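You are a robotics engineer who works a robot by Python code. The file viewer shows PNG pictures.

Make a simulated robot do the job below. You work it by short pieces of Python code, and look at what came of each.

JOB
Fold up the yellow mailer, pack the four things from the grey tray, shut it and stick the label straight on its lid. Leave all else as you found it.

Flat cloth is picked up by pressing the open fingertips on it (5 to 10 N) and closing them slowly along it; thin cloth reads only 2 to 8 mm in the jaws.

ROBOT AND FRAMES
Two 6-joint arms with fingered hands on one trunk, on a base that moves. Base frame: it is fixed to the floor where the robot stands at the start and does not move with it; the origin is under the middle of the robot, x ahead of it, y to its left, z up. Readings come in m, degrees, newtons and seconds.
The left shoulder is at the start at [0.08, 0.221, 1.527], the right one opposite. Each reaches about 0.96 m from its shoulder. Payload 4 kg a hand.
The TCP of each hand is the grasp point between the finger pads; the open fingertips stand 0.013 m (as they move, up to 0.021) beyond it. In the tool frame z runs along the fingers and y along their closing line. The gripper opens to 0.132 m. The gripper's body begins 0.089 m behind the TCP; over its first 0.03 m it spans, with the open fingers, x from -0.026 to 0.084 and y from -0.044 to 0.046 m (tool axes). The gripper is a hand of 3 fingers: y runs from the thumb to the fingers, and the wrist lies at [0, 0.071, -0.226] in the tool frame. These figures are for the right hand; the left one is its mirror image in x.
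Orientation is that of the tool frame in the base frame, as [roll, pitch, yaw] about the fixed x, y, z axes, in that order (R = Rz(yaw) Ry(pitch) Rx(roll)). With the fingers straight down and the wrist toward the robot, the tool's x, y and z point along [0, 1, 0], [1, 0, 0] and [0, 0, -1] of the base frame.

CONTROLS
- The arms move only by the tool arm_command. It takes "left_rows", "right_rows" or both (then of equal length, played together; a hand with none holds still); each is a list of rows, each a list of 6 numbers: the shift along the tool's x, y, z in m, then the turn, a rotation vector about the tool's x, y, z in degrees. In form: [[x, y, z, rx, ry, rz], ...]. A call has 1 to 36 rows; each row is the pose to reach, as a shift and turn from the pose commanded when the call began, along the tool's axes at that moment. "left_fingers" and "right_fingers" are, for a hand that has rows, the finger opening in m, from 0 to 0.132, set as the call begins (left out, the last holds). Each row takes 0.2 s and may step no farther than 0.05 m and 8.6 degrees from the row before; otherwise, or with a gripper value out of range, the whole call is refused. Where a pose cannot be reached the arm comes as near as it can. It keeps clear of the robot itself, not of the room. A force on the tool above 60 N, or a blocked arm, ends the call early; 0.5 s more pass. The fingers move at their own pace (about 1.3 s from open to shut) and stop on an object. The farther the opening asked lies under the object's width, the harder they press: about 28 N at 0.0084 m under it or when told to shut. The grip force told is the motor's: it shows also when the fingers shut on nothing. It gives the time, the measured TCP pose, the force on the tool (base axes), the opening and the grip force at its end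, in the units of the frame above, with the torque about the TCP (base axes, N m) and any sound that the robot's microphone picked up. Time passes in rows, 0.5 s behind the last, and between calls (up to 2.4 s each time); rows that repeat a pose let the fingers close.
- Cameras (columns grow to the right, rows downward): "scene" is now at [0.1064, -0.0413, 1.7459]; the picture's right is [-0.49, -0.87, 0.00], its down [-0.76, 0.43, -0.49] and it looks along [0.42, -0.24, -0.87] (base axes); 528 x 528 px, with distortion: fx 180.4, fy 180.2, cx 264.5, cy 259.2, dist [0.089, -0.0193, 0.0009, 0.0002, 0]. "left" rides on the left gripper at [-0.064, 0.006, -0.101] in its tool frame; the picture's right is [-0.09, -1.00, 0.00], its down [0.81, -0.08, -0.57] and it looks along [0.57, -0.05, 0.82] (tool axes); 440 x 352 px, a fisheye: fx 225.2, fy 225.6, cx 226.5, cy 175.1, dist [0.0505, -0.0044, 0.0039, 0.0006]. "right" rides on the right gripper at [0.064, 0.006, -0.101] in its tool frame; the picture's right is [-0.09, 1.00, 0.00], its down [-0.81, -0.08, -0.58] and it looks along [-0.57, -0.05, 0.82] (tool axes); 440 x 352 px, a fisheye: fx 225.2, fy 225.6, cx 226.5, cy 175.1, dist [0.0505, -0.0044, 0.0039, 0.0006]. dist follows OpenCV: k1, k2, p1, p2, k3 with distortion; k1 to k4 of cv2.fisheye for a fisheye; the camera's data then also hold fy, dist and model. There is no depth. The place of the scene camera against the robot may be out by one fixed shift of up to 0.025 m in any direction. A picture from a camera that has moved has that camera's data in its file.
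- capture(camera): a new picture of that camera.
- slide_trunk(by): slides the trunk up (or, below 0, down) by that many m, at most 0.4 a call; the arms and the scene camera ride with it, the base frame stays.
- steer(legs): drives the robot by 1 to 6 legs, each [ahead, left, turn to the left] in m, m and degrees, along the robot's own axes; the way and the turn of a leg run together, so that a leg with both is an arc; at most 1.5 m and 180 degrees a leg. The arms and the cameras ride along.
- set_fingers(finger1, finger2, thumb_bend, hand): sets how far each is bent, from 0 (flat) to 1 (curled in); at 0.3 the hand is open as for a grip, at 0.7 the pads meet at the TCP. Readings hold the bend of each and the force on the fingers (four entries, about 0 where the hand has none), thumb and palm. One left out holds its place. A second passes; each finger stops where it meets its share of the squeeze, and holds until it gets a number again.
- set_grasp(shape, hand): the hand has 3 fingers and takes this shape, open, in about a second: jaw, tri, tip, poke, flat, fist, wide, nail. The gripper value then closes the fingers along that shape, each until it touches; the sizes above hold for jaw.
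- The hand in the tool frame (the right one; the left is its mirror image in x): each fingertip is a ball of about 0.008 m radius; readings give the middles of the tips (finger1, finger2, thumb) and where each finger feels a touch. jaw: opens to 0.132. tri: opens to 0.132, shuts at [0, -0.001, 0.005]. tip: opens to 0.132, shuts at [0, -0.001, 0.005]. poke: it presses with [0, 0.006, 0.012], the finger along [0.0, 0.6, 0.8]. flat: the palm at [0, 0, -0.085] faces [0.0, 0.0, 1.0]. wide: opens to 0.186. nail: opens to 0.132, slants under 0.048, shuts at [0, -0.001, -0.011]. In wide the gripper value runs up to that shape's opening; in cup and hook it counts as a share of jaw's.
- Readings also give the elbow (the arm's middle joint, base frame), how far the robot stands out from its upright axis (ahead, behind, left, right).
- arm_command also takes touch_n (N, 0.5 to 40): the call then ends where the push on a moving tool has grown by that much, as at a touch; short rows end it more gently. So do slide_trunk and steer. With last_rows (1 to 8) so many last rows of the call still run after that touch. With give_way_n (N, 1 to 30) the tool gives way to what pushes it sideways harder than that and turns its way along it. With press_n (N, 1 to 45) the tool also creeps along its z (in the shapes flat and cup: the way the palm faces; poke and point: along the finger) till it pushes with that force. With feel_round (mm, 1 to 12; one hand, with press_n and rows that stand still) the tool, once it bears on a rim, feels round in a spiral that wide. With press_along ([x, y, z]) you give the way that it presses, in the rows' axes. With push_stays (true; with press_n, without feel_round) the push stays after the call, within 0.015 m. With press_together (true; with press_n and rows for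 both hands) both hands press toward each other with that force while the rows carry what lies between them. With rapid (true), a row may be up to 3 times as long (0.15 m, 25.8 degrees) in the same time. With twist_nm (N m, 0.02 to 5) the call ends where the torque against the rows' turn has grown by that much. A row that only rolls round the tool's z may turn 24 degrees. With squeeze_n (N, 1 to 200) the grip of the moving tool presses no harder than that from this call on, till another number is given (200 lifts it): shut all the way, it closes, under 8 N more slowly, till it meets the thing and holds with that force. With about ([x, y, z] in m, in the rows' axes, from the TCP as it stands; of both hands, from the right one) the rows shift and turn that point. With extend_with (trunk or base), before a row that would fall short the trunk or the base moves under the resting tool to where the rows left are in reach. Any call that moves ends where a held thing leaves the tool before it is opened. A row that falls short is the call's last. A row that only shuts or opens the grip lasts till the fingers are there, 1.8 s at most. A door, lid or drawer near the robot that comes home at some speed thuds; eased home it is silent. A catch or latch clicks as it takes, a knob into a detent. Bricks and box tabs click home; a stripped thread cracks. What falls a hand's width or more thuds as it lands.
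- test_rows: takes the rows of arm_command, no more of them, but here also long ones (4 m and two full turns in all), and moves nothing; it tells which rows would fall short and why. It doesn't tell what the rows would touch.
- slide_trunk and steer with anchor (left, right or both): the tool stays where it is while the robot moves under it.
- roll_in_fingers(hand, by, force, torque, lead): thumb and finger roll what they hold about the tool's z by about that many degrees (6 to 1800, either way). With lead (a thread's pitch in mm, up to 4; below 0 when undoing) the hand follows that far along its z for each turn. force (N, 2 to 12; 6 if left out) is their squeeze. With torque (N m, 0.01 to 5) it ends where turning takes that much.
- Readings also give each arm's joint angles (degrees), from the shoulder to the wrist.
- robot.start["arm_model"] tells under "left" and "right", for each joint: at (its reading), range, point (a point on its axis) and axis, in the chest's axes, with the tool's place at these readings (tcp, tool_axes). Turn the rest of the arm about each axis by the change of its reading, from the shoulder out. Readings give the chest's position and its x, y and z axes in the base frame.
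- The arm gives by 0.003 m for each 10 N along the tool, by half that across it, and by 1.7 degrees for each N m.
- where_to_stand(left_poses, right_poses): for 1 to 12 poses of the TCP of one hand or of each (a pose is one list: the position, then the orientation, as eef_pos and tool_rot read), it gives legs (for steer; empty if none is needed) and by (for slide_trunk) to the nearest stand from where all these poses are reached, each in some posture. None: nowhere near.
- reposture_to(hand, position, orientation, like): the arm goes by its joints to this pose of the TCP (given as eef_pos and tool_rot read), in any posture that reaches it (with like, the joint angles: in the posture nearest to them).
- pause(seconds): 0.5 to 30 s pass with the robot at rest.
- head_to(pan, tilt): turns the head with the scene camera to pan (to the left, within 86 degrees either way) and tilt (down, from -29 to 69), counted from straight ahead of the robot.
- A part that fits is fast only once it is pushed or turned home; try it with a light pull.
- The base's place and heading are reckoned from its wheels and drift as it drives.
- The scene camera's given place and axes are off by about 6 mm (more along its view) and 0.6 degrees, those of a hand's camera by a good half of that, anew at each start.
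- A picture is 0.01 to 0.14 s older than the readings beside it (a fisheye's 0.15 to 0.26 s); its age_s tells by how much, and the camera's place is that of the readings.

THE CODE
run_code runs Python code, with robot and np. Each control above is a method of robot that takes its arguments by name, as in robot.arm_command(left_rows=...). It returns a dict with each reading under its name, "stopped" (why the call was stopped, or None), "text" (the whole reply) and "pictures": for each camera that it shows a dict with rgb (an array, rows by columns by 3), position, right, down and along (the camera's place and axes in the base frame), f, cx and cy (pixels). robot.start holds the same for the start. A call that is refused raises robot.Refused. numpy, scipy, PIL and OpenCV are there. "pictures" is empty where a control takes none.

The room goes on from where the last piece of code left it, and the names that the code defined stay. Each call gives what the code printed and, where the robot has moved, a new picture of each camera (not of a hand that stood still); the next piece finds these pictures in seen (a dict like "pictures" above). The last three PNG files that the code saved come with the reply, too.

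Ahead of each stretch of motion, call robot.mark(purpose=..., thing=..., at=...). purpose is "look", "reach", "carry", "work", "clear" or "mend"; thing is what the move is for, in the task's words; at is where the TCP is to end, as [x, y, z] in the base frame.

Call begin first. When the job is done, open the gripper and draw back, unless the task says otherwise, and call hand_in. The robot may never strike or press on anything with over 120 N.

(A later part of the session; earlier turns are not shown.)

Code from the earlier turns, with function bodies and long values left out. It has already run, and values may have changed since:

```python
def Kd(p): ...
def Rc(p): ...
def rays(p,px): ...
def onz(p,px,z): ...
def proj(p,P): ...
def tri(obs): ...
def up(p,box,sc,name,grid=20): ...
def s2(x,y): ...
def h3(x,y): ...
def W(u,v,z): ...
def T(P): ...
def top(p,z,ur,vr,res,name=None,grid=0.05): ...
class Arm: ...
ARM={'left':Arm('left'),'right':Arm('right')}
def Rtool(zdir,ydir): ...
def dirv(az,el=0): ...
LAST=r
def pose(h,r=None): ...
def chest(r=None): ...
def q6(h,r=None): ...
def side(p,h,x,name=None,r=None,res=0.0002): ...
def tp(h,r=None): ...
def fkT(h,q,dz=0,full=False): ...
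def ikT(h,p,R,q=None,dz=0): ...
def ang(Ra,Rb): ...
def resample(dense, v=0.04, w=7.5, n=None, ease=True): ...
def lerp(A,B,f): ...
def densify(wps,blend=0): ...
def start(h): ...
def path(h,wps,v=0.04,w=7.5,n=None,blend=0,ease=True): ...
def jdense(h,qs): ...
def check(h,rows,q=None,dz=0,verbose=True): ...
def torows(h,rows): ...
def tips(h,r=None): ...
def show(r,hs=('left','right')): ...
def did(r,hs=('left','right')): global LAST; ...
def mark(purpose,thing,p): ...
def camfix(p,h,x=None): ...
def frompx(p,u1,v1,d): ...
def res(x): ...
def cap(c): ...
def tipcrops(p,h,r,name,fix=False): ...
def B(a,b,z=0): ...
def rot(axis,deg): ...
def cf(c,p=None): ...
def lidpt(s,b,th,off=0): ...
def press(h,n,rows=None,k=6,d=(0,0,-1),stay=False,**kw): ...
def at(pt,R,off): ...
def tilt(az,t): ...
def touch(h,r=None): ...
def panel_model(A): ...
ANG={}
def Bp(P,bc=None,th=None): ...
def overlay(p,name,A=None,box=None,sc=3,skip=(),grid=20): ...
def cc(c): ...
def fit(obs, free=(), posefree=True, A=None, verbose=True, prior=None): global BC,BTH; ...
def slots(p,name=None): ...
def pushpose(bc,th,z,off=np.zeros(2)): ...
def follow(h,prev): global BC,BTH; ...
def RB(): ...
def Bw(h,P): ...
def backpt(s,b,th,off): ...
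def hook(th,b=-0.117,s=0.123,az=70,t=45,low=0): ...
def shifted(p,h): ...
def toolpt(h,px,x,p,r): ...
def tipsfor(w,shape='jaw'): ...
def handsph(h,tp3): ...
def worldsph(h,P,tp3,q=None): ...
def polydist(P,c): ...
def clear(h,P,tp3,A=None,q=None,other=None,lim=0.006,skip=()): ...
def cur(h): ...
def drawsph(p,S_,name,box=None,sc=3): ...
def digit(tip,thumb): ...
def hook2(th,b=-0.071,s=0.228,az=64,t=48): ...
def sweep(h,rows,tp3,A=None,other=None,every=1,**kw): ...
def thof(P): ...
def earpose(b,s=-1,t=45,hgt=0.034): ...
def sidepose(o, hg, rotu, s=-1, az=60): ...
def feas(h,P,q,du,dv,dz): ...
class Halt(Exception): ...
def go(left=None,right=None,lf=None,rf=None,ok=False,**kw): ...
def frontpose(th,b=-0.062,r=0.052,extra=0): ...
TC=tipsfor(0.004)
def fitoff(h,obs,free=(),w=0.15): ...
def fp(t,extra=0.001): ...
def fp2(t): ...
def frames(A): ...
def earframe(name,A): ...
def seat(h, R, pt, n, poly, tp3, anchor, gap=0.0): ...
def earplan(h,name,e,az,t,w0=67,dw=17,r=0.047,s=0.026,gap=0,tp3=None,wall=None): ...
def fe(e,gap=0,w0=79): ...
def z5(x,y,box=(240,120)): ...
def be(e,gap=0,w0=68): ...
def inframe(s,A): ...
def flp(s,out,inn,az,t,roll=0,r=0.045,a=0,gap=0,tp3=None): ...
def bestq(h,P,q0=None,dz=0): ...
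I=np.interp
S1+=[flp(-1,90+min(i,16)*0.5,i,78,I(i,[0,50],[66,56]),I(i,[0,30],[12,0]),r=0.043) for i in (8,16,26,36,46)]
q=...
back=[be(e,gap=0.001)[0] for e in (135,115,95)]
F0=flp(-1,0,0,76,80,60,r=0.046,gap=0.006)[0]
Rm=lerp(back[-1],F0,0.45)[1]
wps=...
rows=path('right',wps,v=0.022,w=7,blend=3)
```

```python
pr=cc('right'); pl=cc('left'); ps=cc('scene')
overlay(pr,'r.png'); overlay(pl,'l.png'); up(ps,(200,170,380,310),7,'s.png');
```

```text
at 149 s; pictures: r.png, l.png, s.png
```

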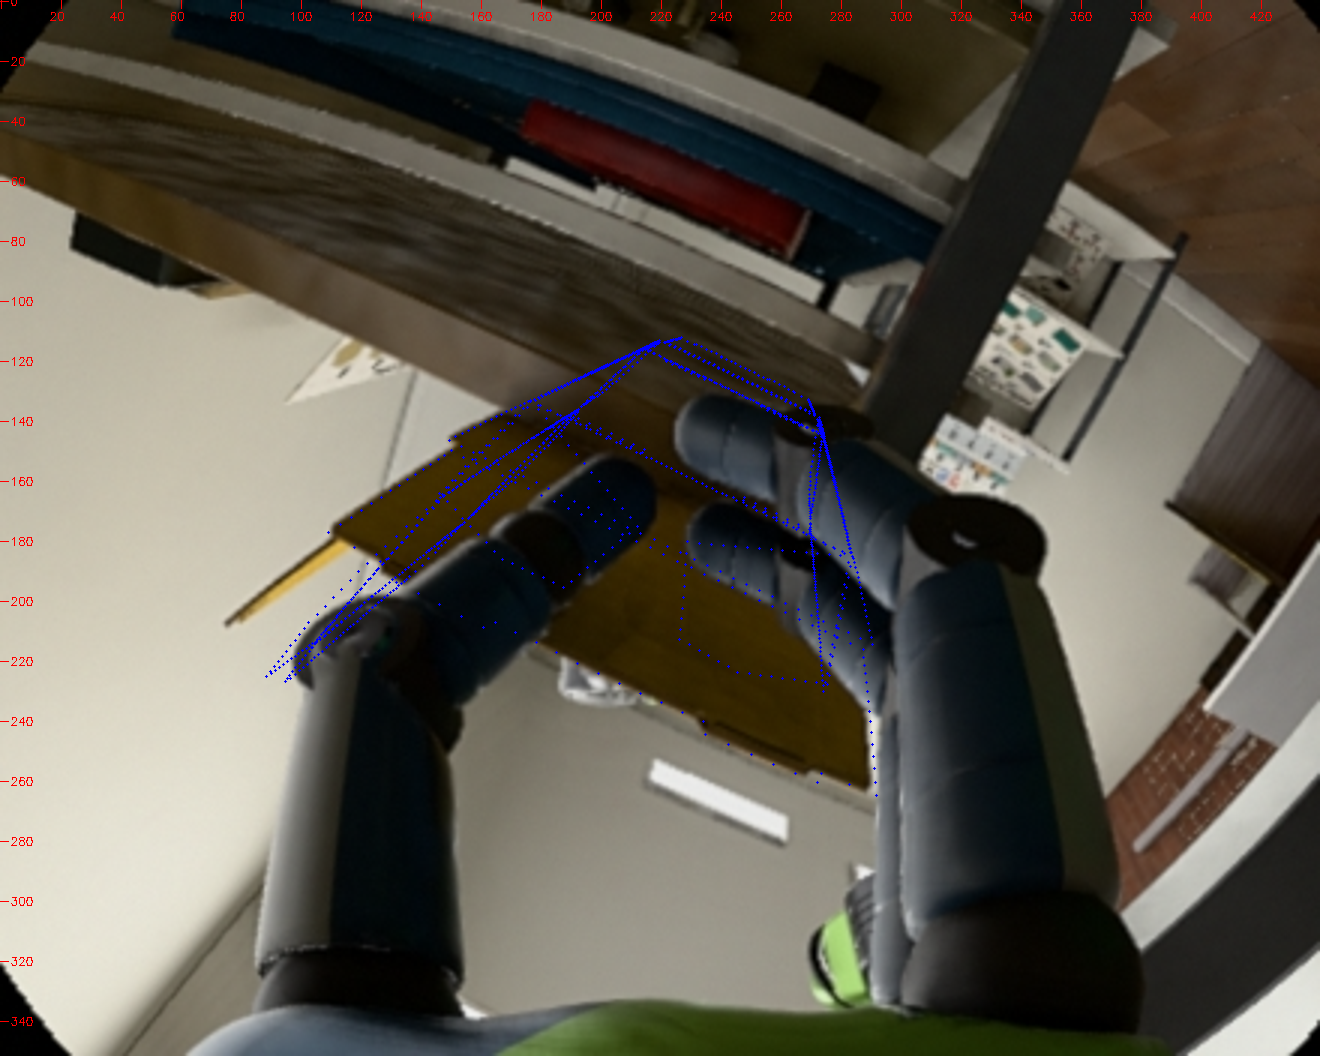

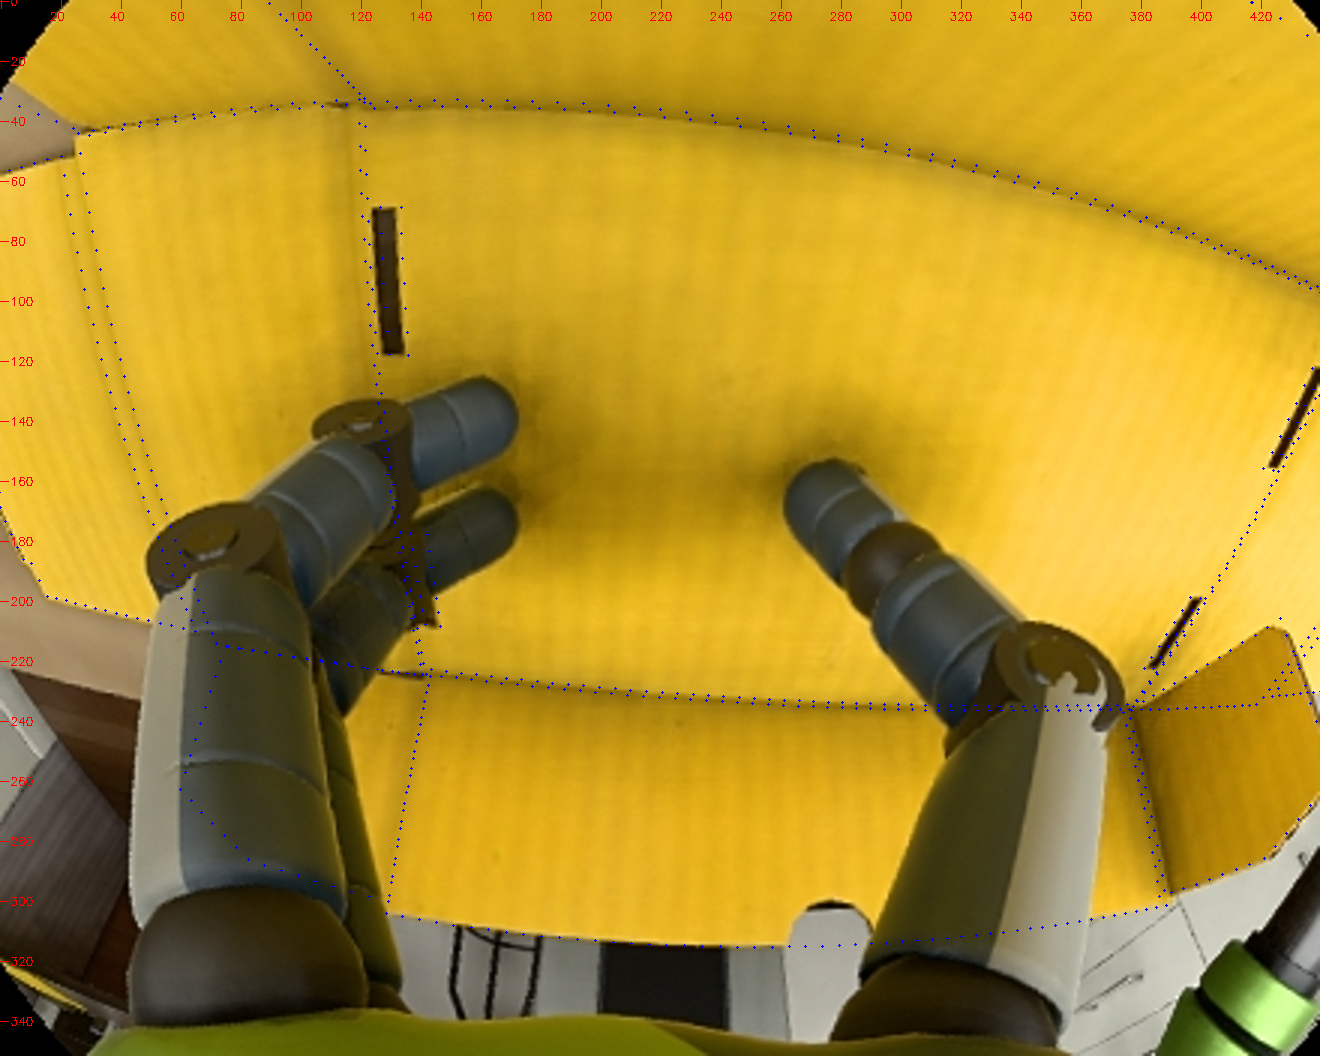

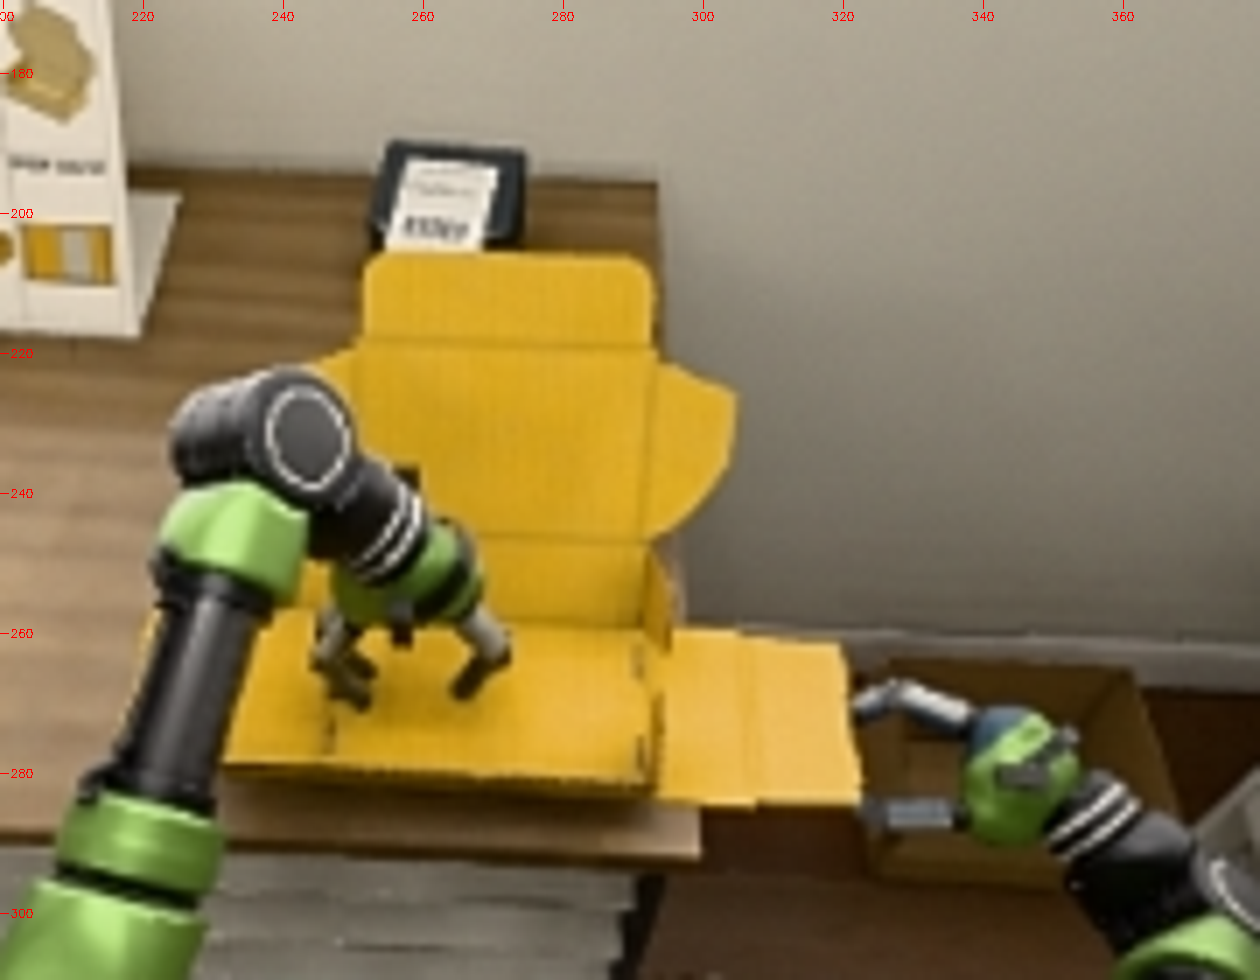

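```python
ANG.update(back=60)
mark('work','right side wall of the mailer',S1[-3][0][0])
r_=path('right',[l[0] for l in S1[:-2]],v=0.014,w=5,blend=1); print(len(r_)); go(right=r_)
```

```text
19
t 153.8 stopped: None
  > right joints allow a turn about the tool's z of: [60.0, -50.0]
  right p [ 0.6143 -0.1558  0.9181] z [ 0.2   0.85 -0.49] y [-0.14 -0.47 -0.87] F [-0.1 -2.3  0. ] w 0.0039 ff [0.0, 1.8, 0.0, 0.0, 0.0, 0.0] q [ 10.   8.  92. 100. -86. 101.]
     tips [[0.6256, -0.1594, 0.9062], [0.6026, -0.1534, 0.9073], [0.6165, -0.1467, 0.9258]]
at 154 s; pictures: scene, right
```

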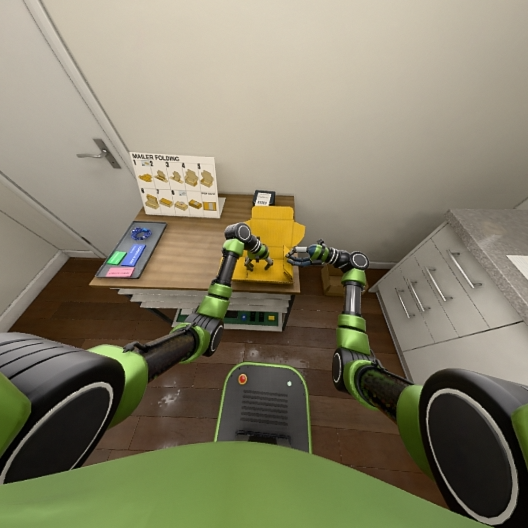

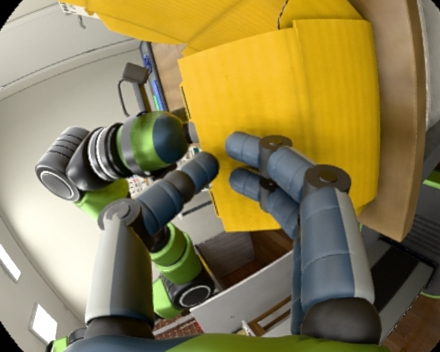

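```python
pr=cc('right'); pl=cc('left'); ps=cc('scene')
A=dict(ANG); A.update(outR=98,inR=26)
overlay(pr,'r.png',A); overlay(pl,'l.png',A); up(ps,(200,170,380,310),7,'s.png');
```

```text
at 154 s; pictures: r.png, l.png, s.png
```

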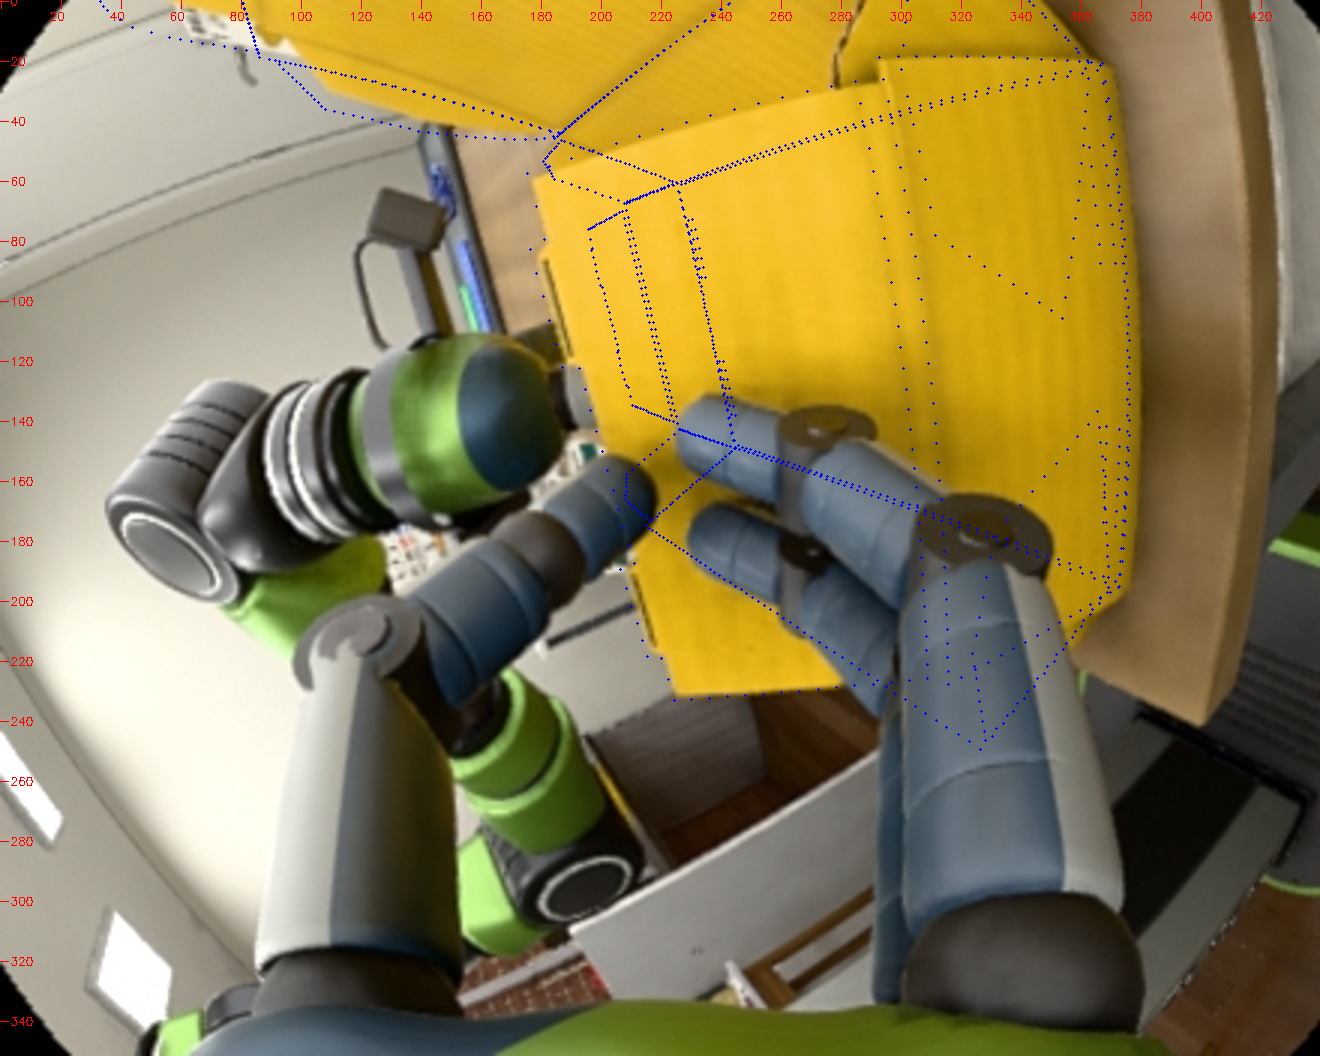

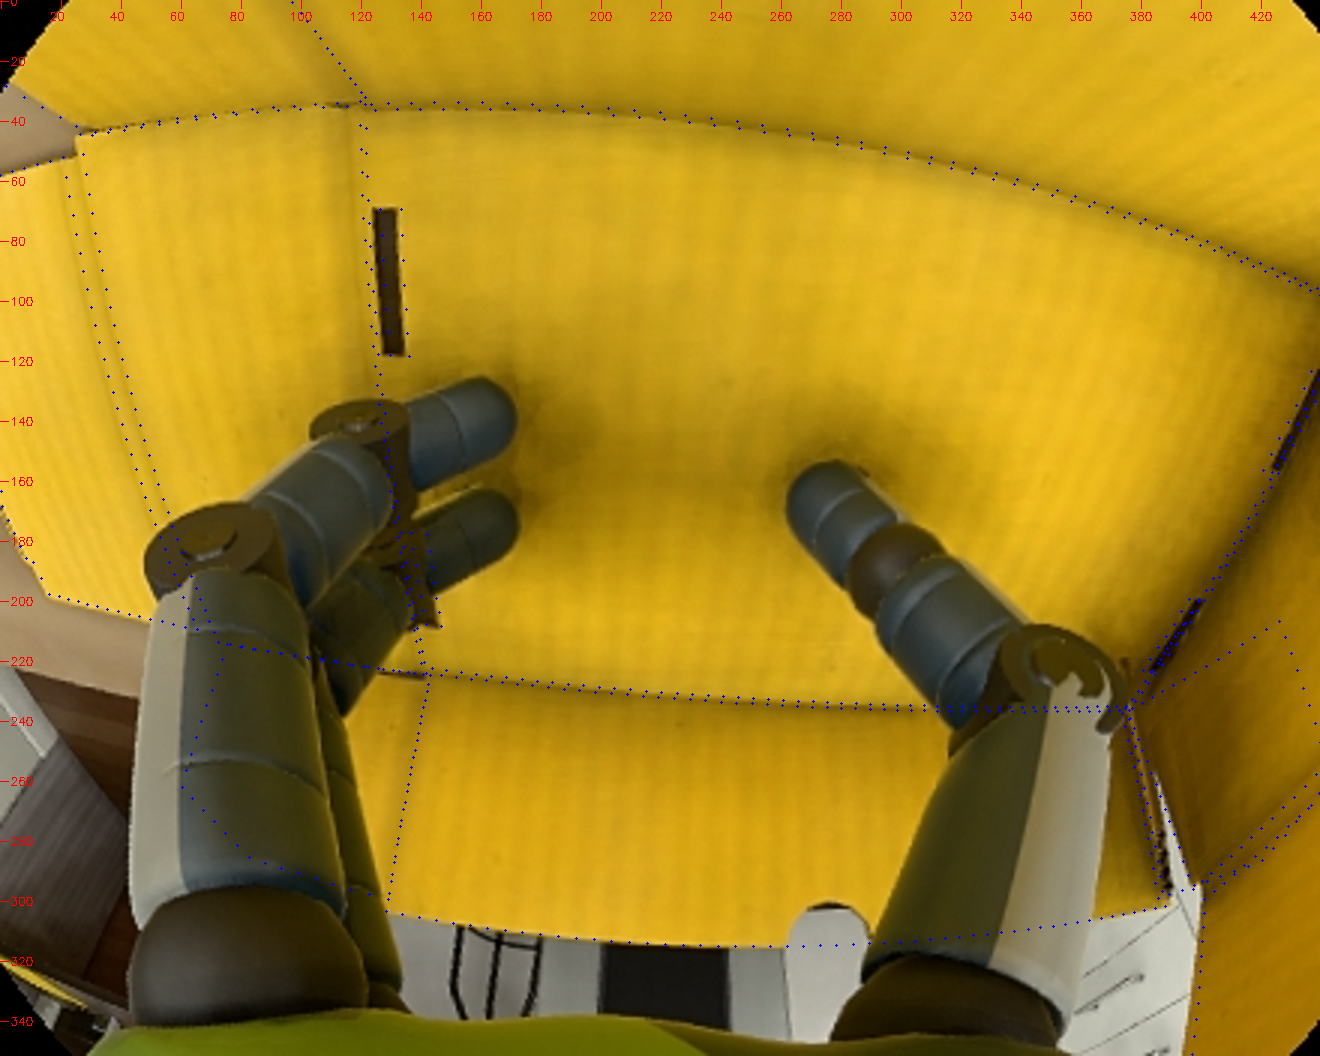

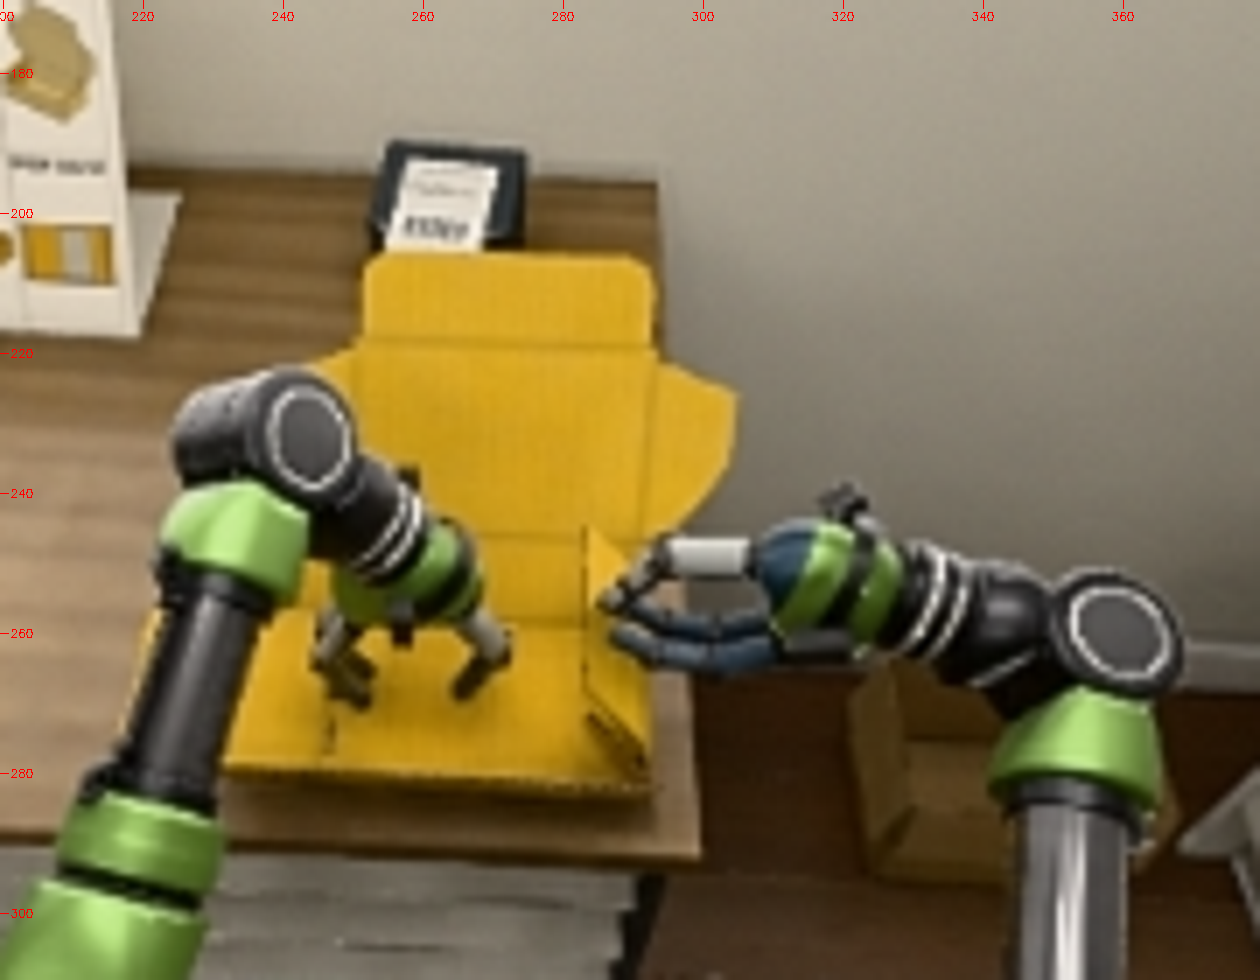

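```python
up(pr,(240,0,390,110),8,'r2.png',10)
ANG.update(outR=103,inR=14)
obs=[(pr,'outR',1,h3(879,59)),(pr,'inR',1,h3(534,180)),(pr,'inR',10,h3(675,695)),(pr,'outR',0,h3(1110,64))]
fit(obs,('outR','inR'),posefree=False)
A=dict(ANG);A.update(back=57,bearR=112,fearR=120);overlay(pr,'r.png',A); overlay(pl,'l.png',A,box=(330,120,440,352),sc=5)
```

```text
BC [ 0.6184 -0.0742] th -1.38 {'back': 60, 'lid': 1, 'wingR': 0, 'flap': 0, 'front': 70, 'fearR': 84, 'bearR': 86, 'outR': 98.3, 'inR': 27.9} res [-0.3 -0.4 -0.6 -1.8  0.1 -0.6 -2.5 -0.1]
at 154 s; pictures: r2.png, r.png, l.png
```

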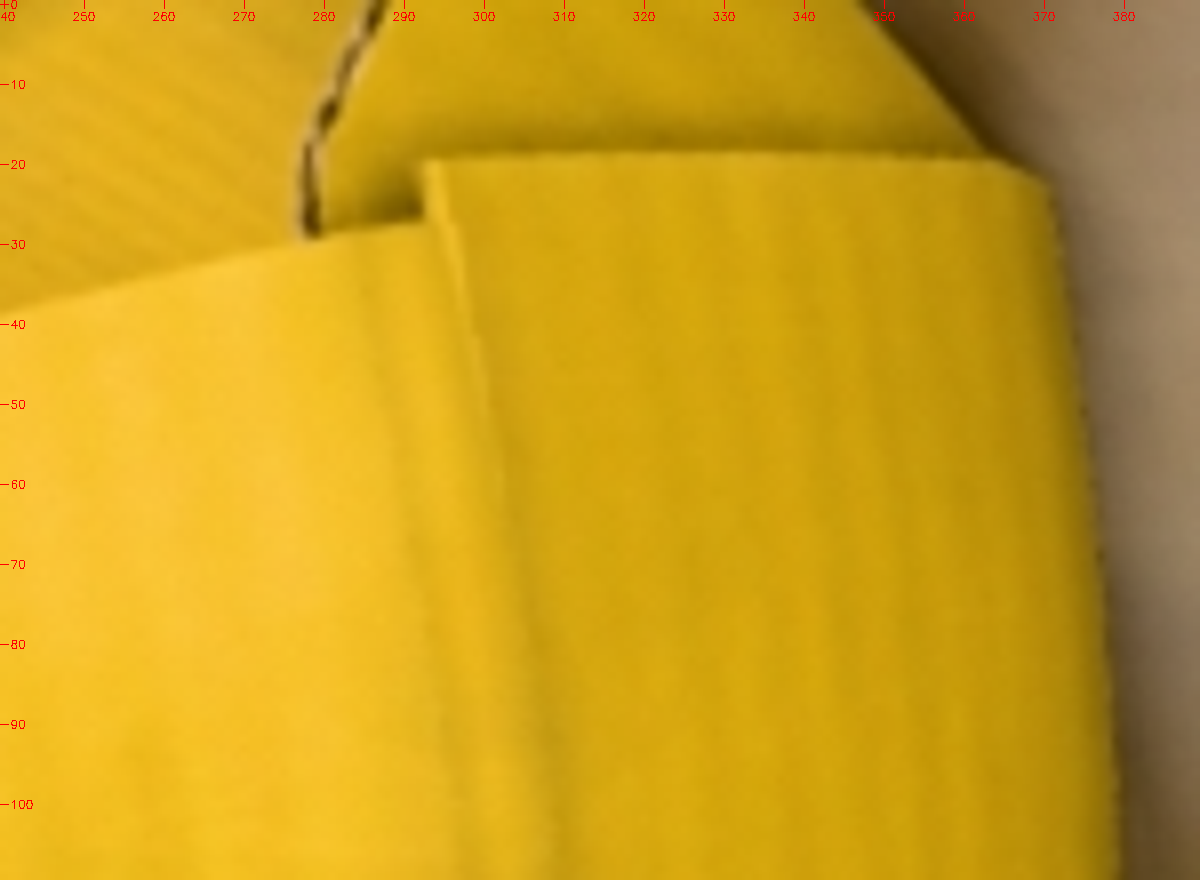

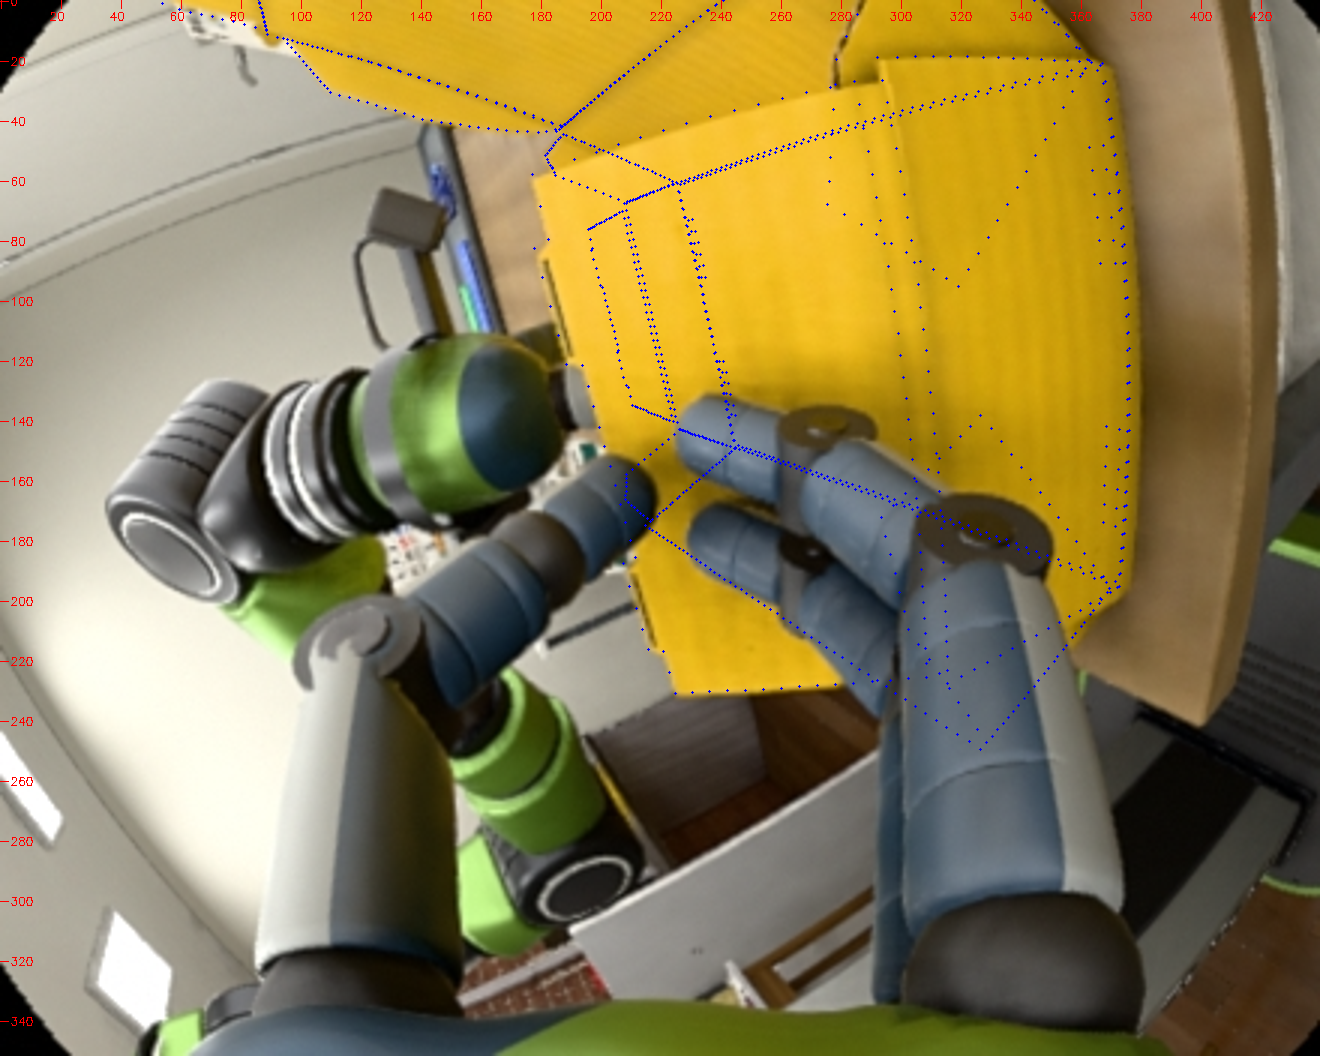

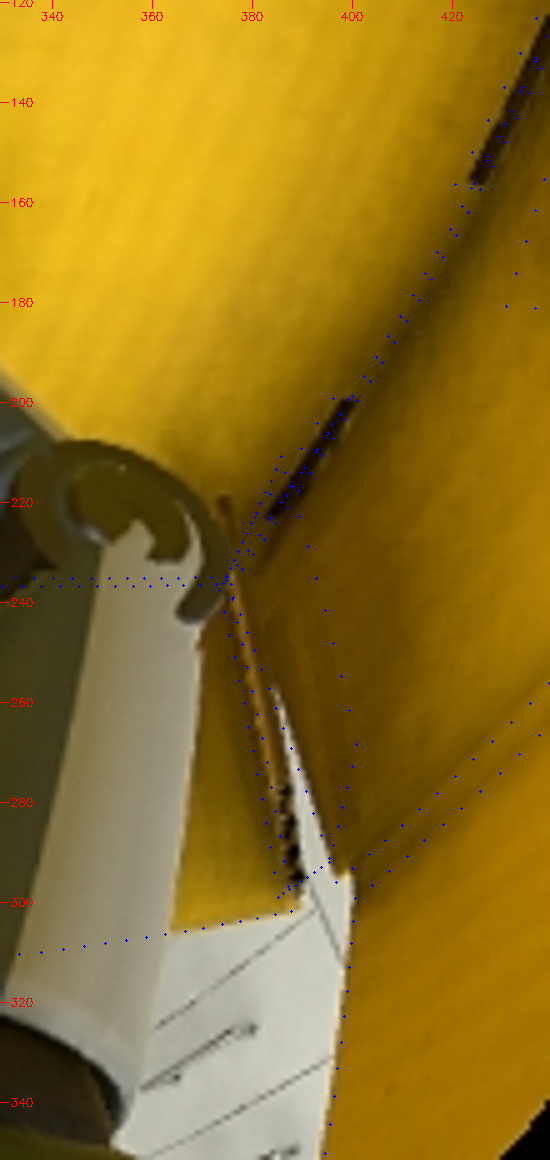

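```python
ANG.update(back=57)
def fel(e,gap=0,w0=70):
    wall=w0+15*np.cos(np.radians(e))*min(1,e/15)
    return earplan('left','fearL',e,-I(e,[0,60,150],[74,78,84]),I(e,[0,40,150],[54,56,52]),wall=wall,gap=gap,s=I(e,[0,30],[0.031,0.025]),r=0.048)
Hp=(Bw('right',[-0.012,-0.028,0.0155]),RB()@Rtool([0,0,-1],[0,-1,0]))
T7=tipsfor(0.066)
qH=bestq('right',Hp); print(qH.round(),ARM['right'].margin(qH))
A=dict(ANG);A.update(outR=55,inR=15,back=78)
print(clear('right',Hp,T7,A,qH,lim=0.012))
hold=worldsph('right',Hp,T7,qH)
q=None
for e in range(0,151,15):
    l=fel(e); q=bestq('left',l[0],q); print(e,l[0][0].round(4),round(l[1]['front']),l[2],q.round(),round(ARM['left'].margin(q)),clear('left',l[0],TC,l[1],q,other=hold,lim=0.005))
```

```text
[-16.  18.  92.  38. -95. 115.] 19.537090196445774
{'f1m-base': 6, 'thm-base': 7, 'f1t-base': 1, 'f2m-base': 6, 'tht-base': 2, 'f2t-base': 1, 'f1m-table': 9, 'thm-table': 10, 'f1t-table': 5, 'f2m-table': 9, 'tht-table': 6, 'f2t-table': 5}
0 [0.5253 0.0824 0.8307] 70 thm [  27.   -4.   96.   94. -100.   93.] 15 {'thm-fearL': 1, 'f2m-fearL': 4, 'tht-fearL': 5, 'f2t-fearL': 3}
15 [0.5476 0.0846 0.8356] 84 f2t [  26.   -1.   92.   95. -100.   93.] 15 {'thm-fearL': 4, 'f2m-fearL': 3, 'tht-fearL': 4, 'f2t-fearL': 1}
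30 [0.5616 0.0828 0.8342] 83 thm [  25.    2.   89.   96. -100.   92.] 15 {'thm-fearL': 1, 'tht-fearL': 1, 'f2t-fearL': 2}
45 [0.5716 0.0792 0.8363] 81 tht [  24.    4.   87.   96. -100.   92.] 15 {'thm-fearL': 1, 'tht-fearL': 1}
60 [0.5804 0.0721 0.8396] 78 tht [  22.    5.   86.   96. -100.   92.] 15 {'thm-fearL': 1, 'tht-fearL': 1}
75 [0.5866 0.0621 0.8437] 74 tht [ 21.   6.  86.  95. -99.  93.] 16 {'thm-fearL': 1, 'tht-fearL': 1}
90 [0.5894 0.0496 0.8479] 70 tht [ 19.   7.  87.  95. -98.  94.] 17 {'thm-fearL': 2, 'tht-fearL': 1}
105 [0.5882 0.0347 0.8512] 66 tht [ 17.   6.  88.  94. -97.  95.] 18 {'thm-fearL': 2, 'tht-fearL': 1}
120 [0.5835 0.0208 0.8525] 62 f1t [ 15.   6.  89.  94. -96.  95.] 19 {'f1m-fearL': 5, 'thm-fearL': 4, 'f1t-fearL': 1, 'tht-fearL': 2}
135 [0.5784 0.0109 0.8527] 59 f1t [ 13.   5.  90.  93. -96.  96.] 19 {'f1m-fearL': 4, 'f1t-fearL': 1}
150 [0.572  0.0011 0.851 ] 57 f1t [ 12.   4.  91.  93. -95.  96.] 20 {'f1m-fearL': 2, 'f1t-fearL': 1}
at 154 s; pictures: none, as the robot has not moved
```

```python
def fel(e,gap=0,w0=70):
    wall=w0+15*np.cos(np.radians(e))*min(1,e/15)
    return earplan('left','fearL',e,-I(e,[0,60,135],[42,58,80]),50,wall=wall,gap=gap,s=I(e,[0,30],[0.028,0.025]),r=0.048)
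q=None; LF=[fel(e) for e in range(0,151,10)]
for l in LF[::2]+LF[-1:]:
    q=bestq('left',l[0],q); print(l[1]['fearL'],l[0][0].round(4),round(l[1]['front']),l[2],q.round(),round(ARM['left'].margin(q)),clear('left',l[0],TC,l[1],q,other=hold,lim=0.005))
rel=[flp(-1,o,i,78,t,0,r=0.046)[0] for o,i,t in ((90,18,58),(75,15,56),(58,15,52))]
for P in rel: print(P[0].round(4))
r1=path('right',rel,v=0.02,w=6,blend=2); check('right',r1)
```

```text
0 [0.5224 0.0816 0.8268] 70 thm [ 23. -23. 114.  89. -65.  91.] 33 {'thm-fearL': 1, 'tht-fearL': 5}
20 [0.5506 0.0842 0.8341] 84 thm [ 23. -16. 110.  88. -70.  94.] 37 {'thm-fearL': 1, 'tht-fearL': 1}
40 [0.5661 0.0816 0.8354] 81 thm [ 23. -11. 106.  89. -75.  95.] 40 {'thm-fearL': 1, 'tht-fearL': 1}
60 [0.5793 0.0727 0.8396] 78 thm [ 21.  -7. 103.  89. -79.  96.] 36 {'thm-fearL': 1, 'tht-fearL': 1}
80 [0.5876 0.0582 0.8452] 73 tht [ 19.  -3. 100.  89. -83.  97.] 32 {'thm-fearL': 1, 'tht-fearL': 1}
100 [0.5889 0.0396 0.8504] 67 tht [ 17.  -0.  97.  89. -86.  98.] 29 {'thm-fearL': 2, 'tht-fearL': 1}
120 [0.5838 0.0213 0.8528] 62 f1t [ 14.   2.  96.  90. -89.  98.] 26 {'f1m-fearL': 4, 'thm-fearL': 5, 'f1t-fearL': 1, 'tht-fearL': 3}
140 [0.5768 0.0077 0.8527] 59 f1t [ 13.   3.  94.  90. -92.  97.] 23 {'f1m-fearL': 3, 'f1t-fearL': 1}
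150 [0.5722 0.0012 0.8513] 57 f1t [ 12.   2.  95.  90. -91.  97.] 24 {'f1m-fearL': 2, 'f1t-fearL': 1}
[ 0.6154 -0.1784  0.9243]
[ 0.6145 -0.216   0.9208]
[ 0.6138 -0.252   0.9047]
right rows 7 err 0.0000 margin 17 jump 2 q end [ 20.  13.  89.  94. -98. 103.]
at 154 s; pictures: none, as the robot has not moved
```

```python
mark('clear','right side wall of the mailer',r1[-1][0]); go(right=r1)
```

```text
t 156.0 stopped: None
  > right joints allow a turn about the tool's z of: [60.0, -20.0]
  right p [ 0.6145 -0.2526  0.9058] z [ 0.19  0.76 -0.62] y [-0.14 -0.6  -0.79] F [ 0.2 -0.5  0.3] w 0.0048 ff [0.0, 0.1, 0.0, 0.0, 0.2, 0.0] q [ 20.  13.  90.  94. -98. 103.]
     tips [[0.6258, -0.258, 0.8945], [0.6027, -0.2521, 0.8948], [0.6167, -0.2423, 0.9119]]
at 156 s; pictures: scene, right
```

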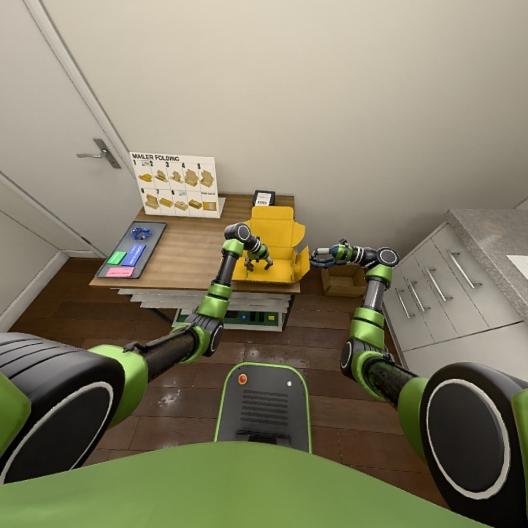

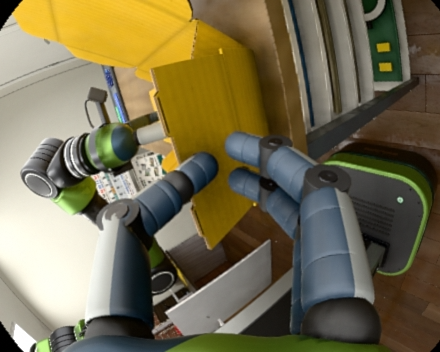

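```python
pr=cc('right'); pl=cc('left')
A=dict(ANG); A.update(outR=56,inR=15)
overlay(pr,'r.png',A); overlay(pl,'l.png',A)
```

```text
at 156 s; pictures: r.png, l.png
```

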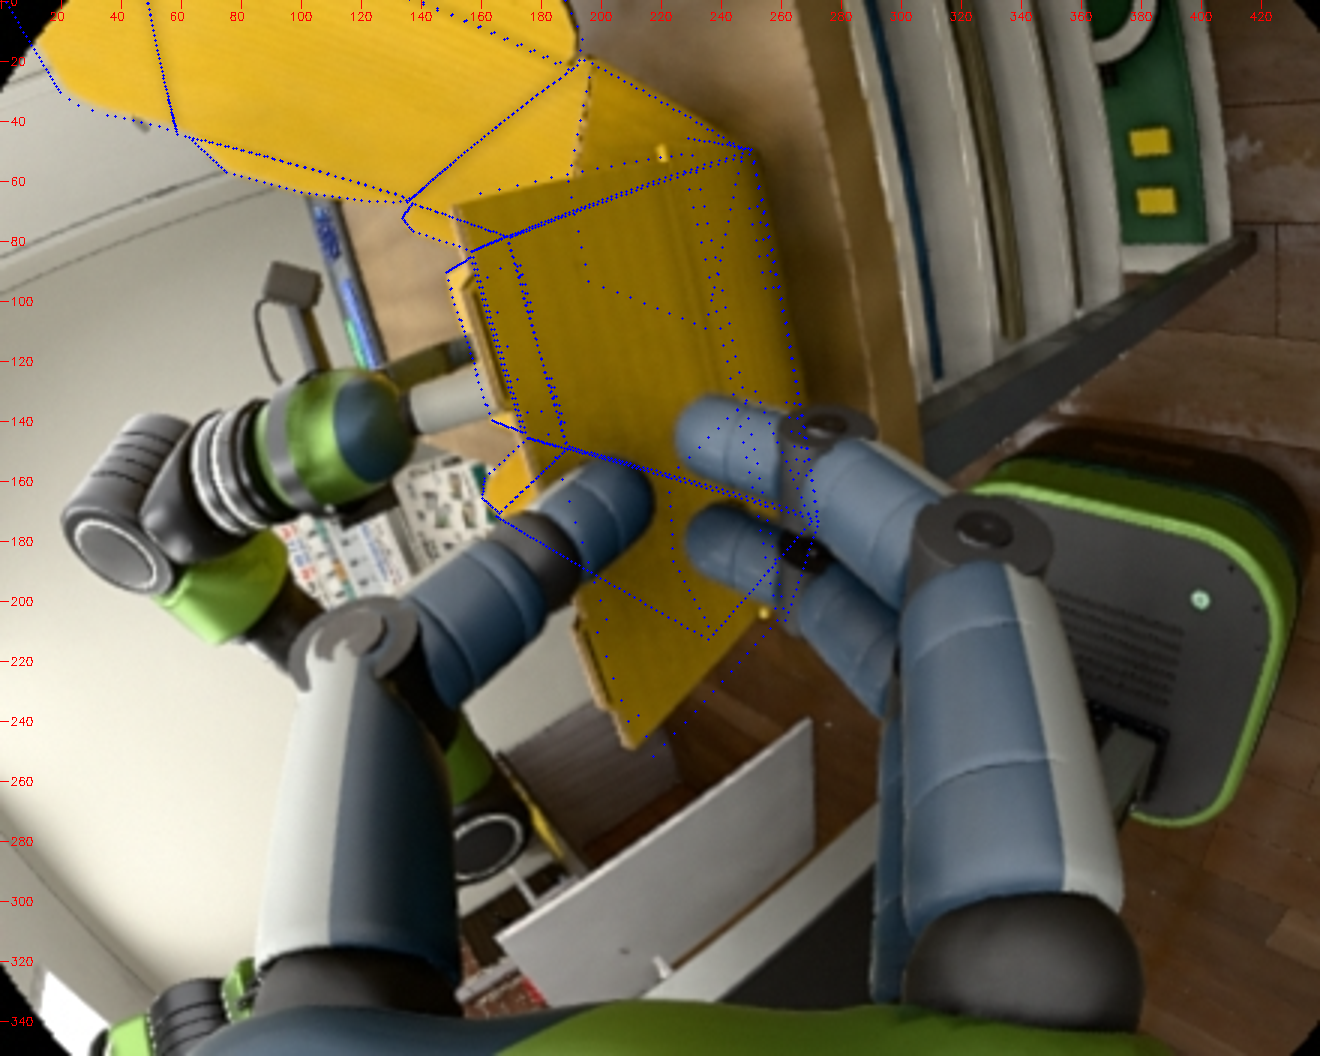

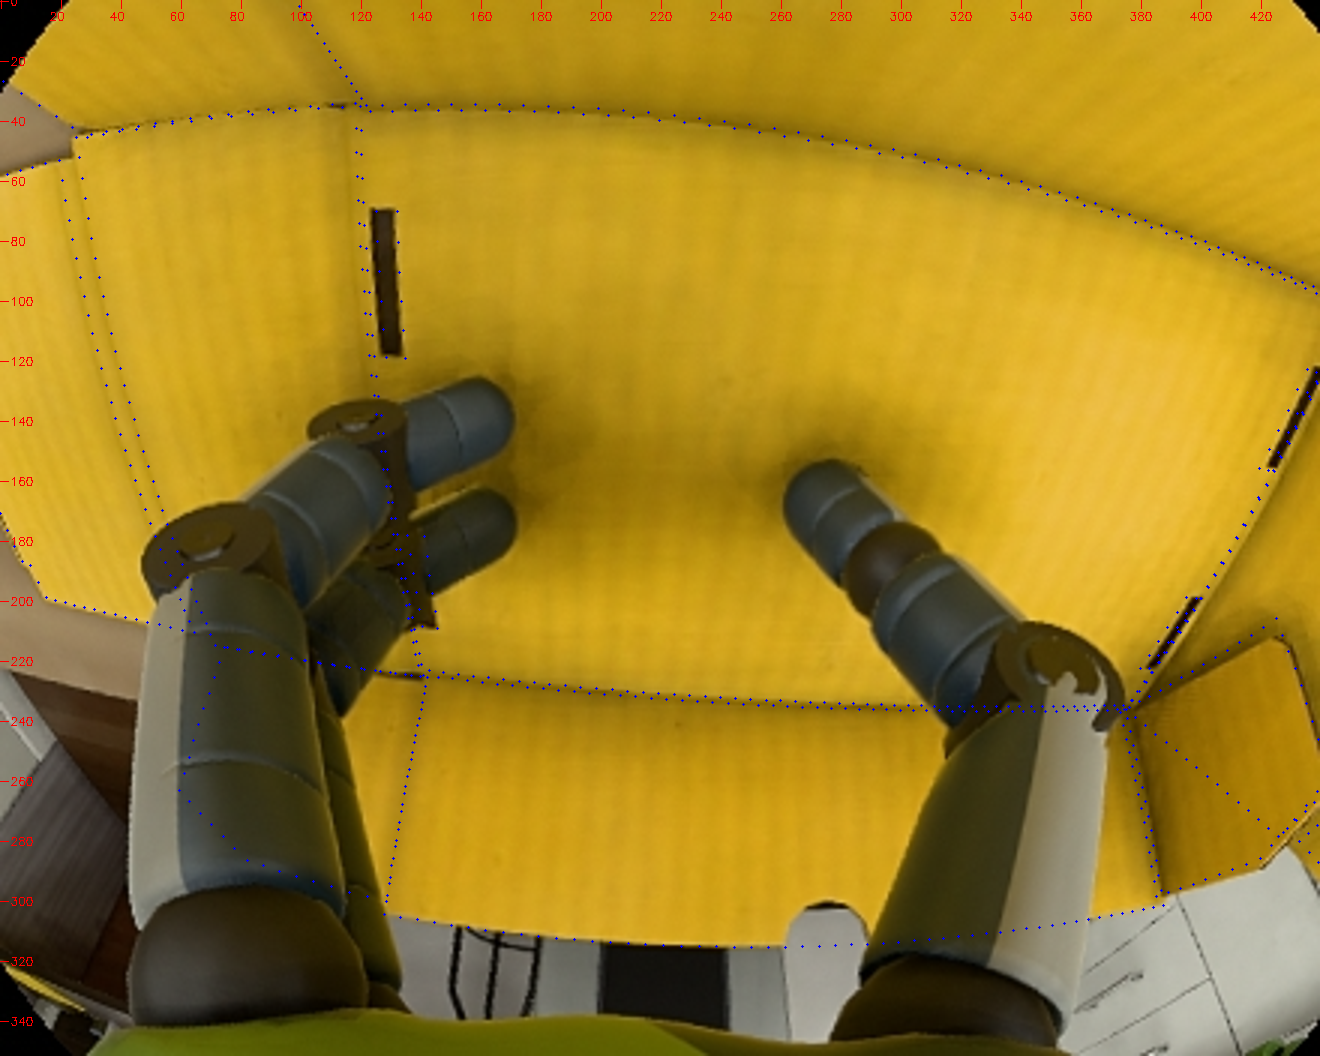

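```python
ANG.update(outR=63,inR=5)
obs=[(pr,'outR',1,h3(662,148)),(pr,'inR',1,h3(454,207)),(pr,'inR',10,h3(628,748)),(pr,'outR',2,h3(764,615))]
fit(obs,('outR','inR'),posefree=False)
overlay(pr,'r.png'); print(LAST['right_finger forces'],touch('right'), clear('right',tp('right'),np.array(LAST['right_fingertips']),lim=0.02))
```

```text
BC [ 0.6184 -0.0742] th -1.38 {'back': 57, 'lid': 1, 'wingR': 0, 'flap': 0, 'front': 70, 'fearR': 84, 'bearR': 86, 'outR': 62.2, 'inR': 8.0} res [ 0.1 -0.8 -1.  -0.6  0.1  1.8 -0.1  1.5]
[0.0, 0.1, 0.0, 0.0, 0.2, 0.0] [] {'thm-inR': 2, 'tht-inR': 3, 'f2t-inR': 19}
at 156 s; pictures: r.png
```

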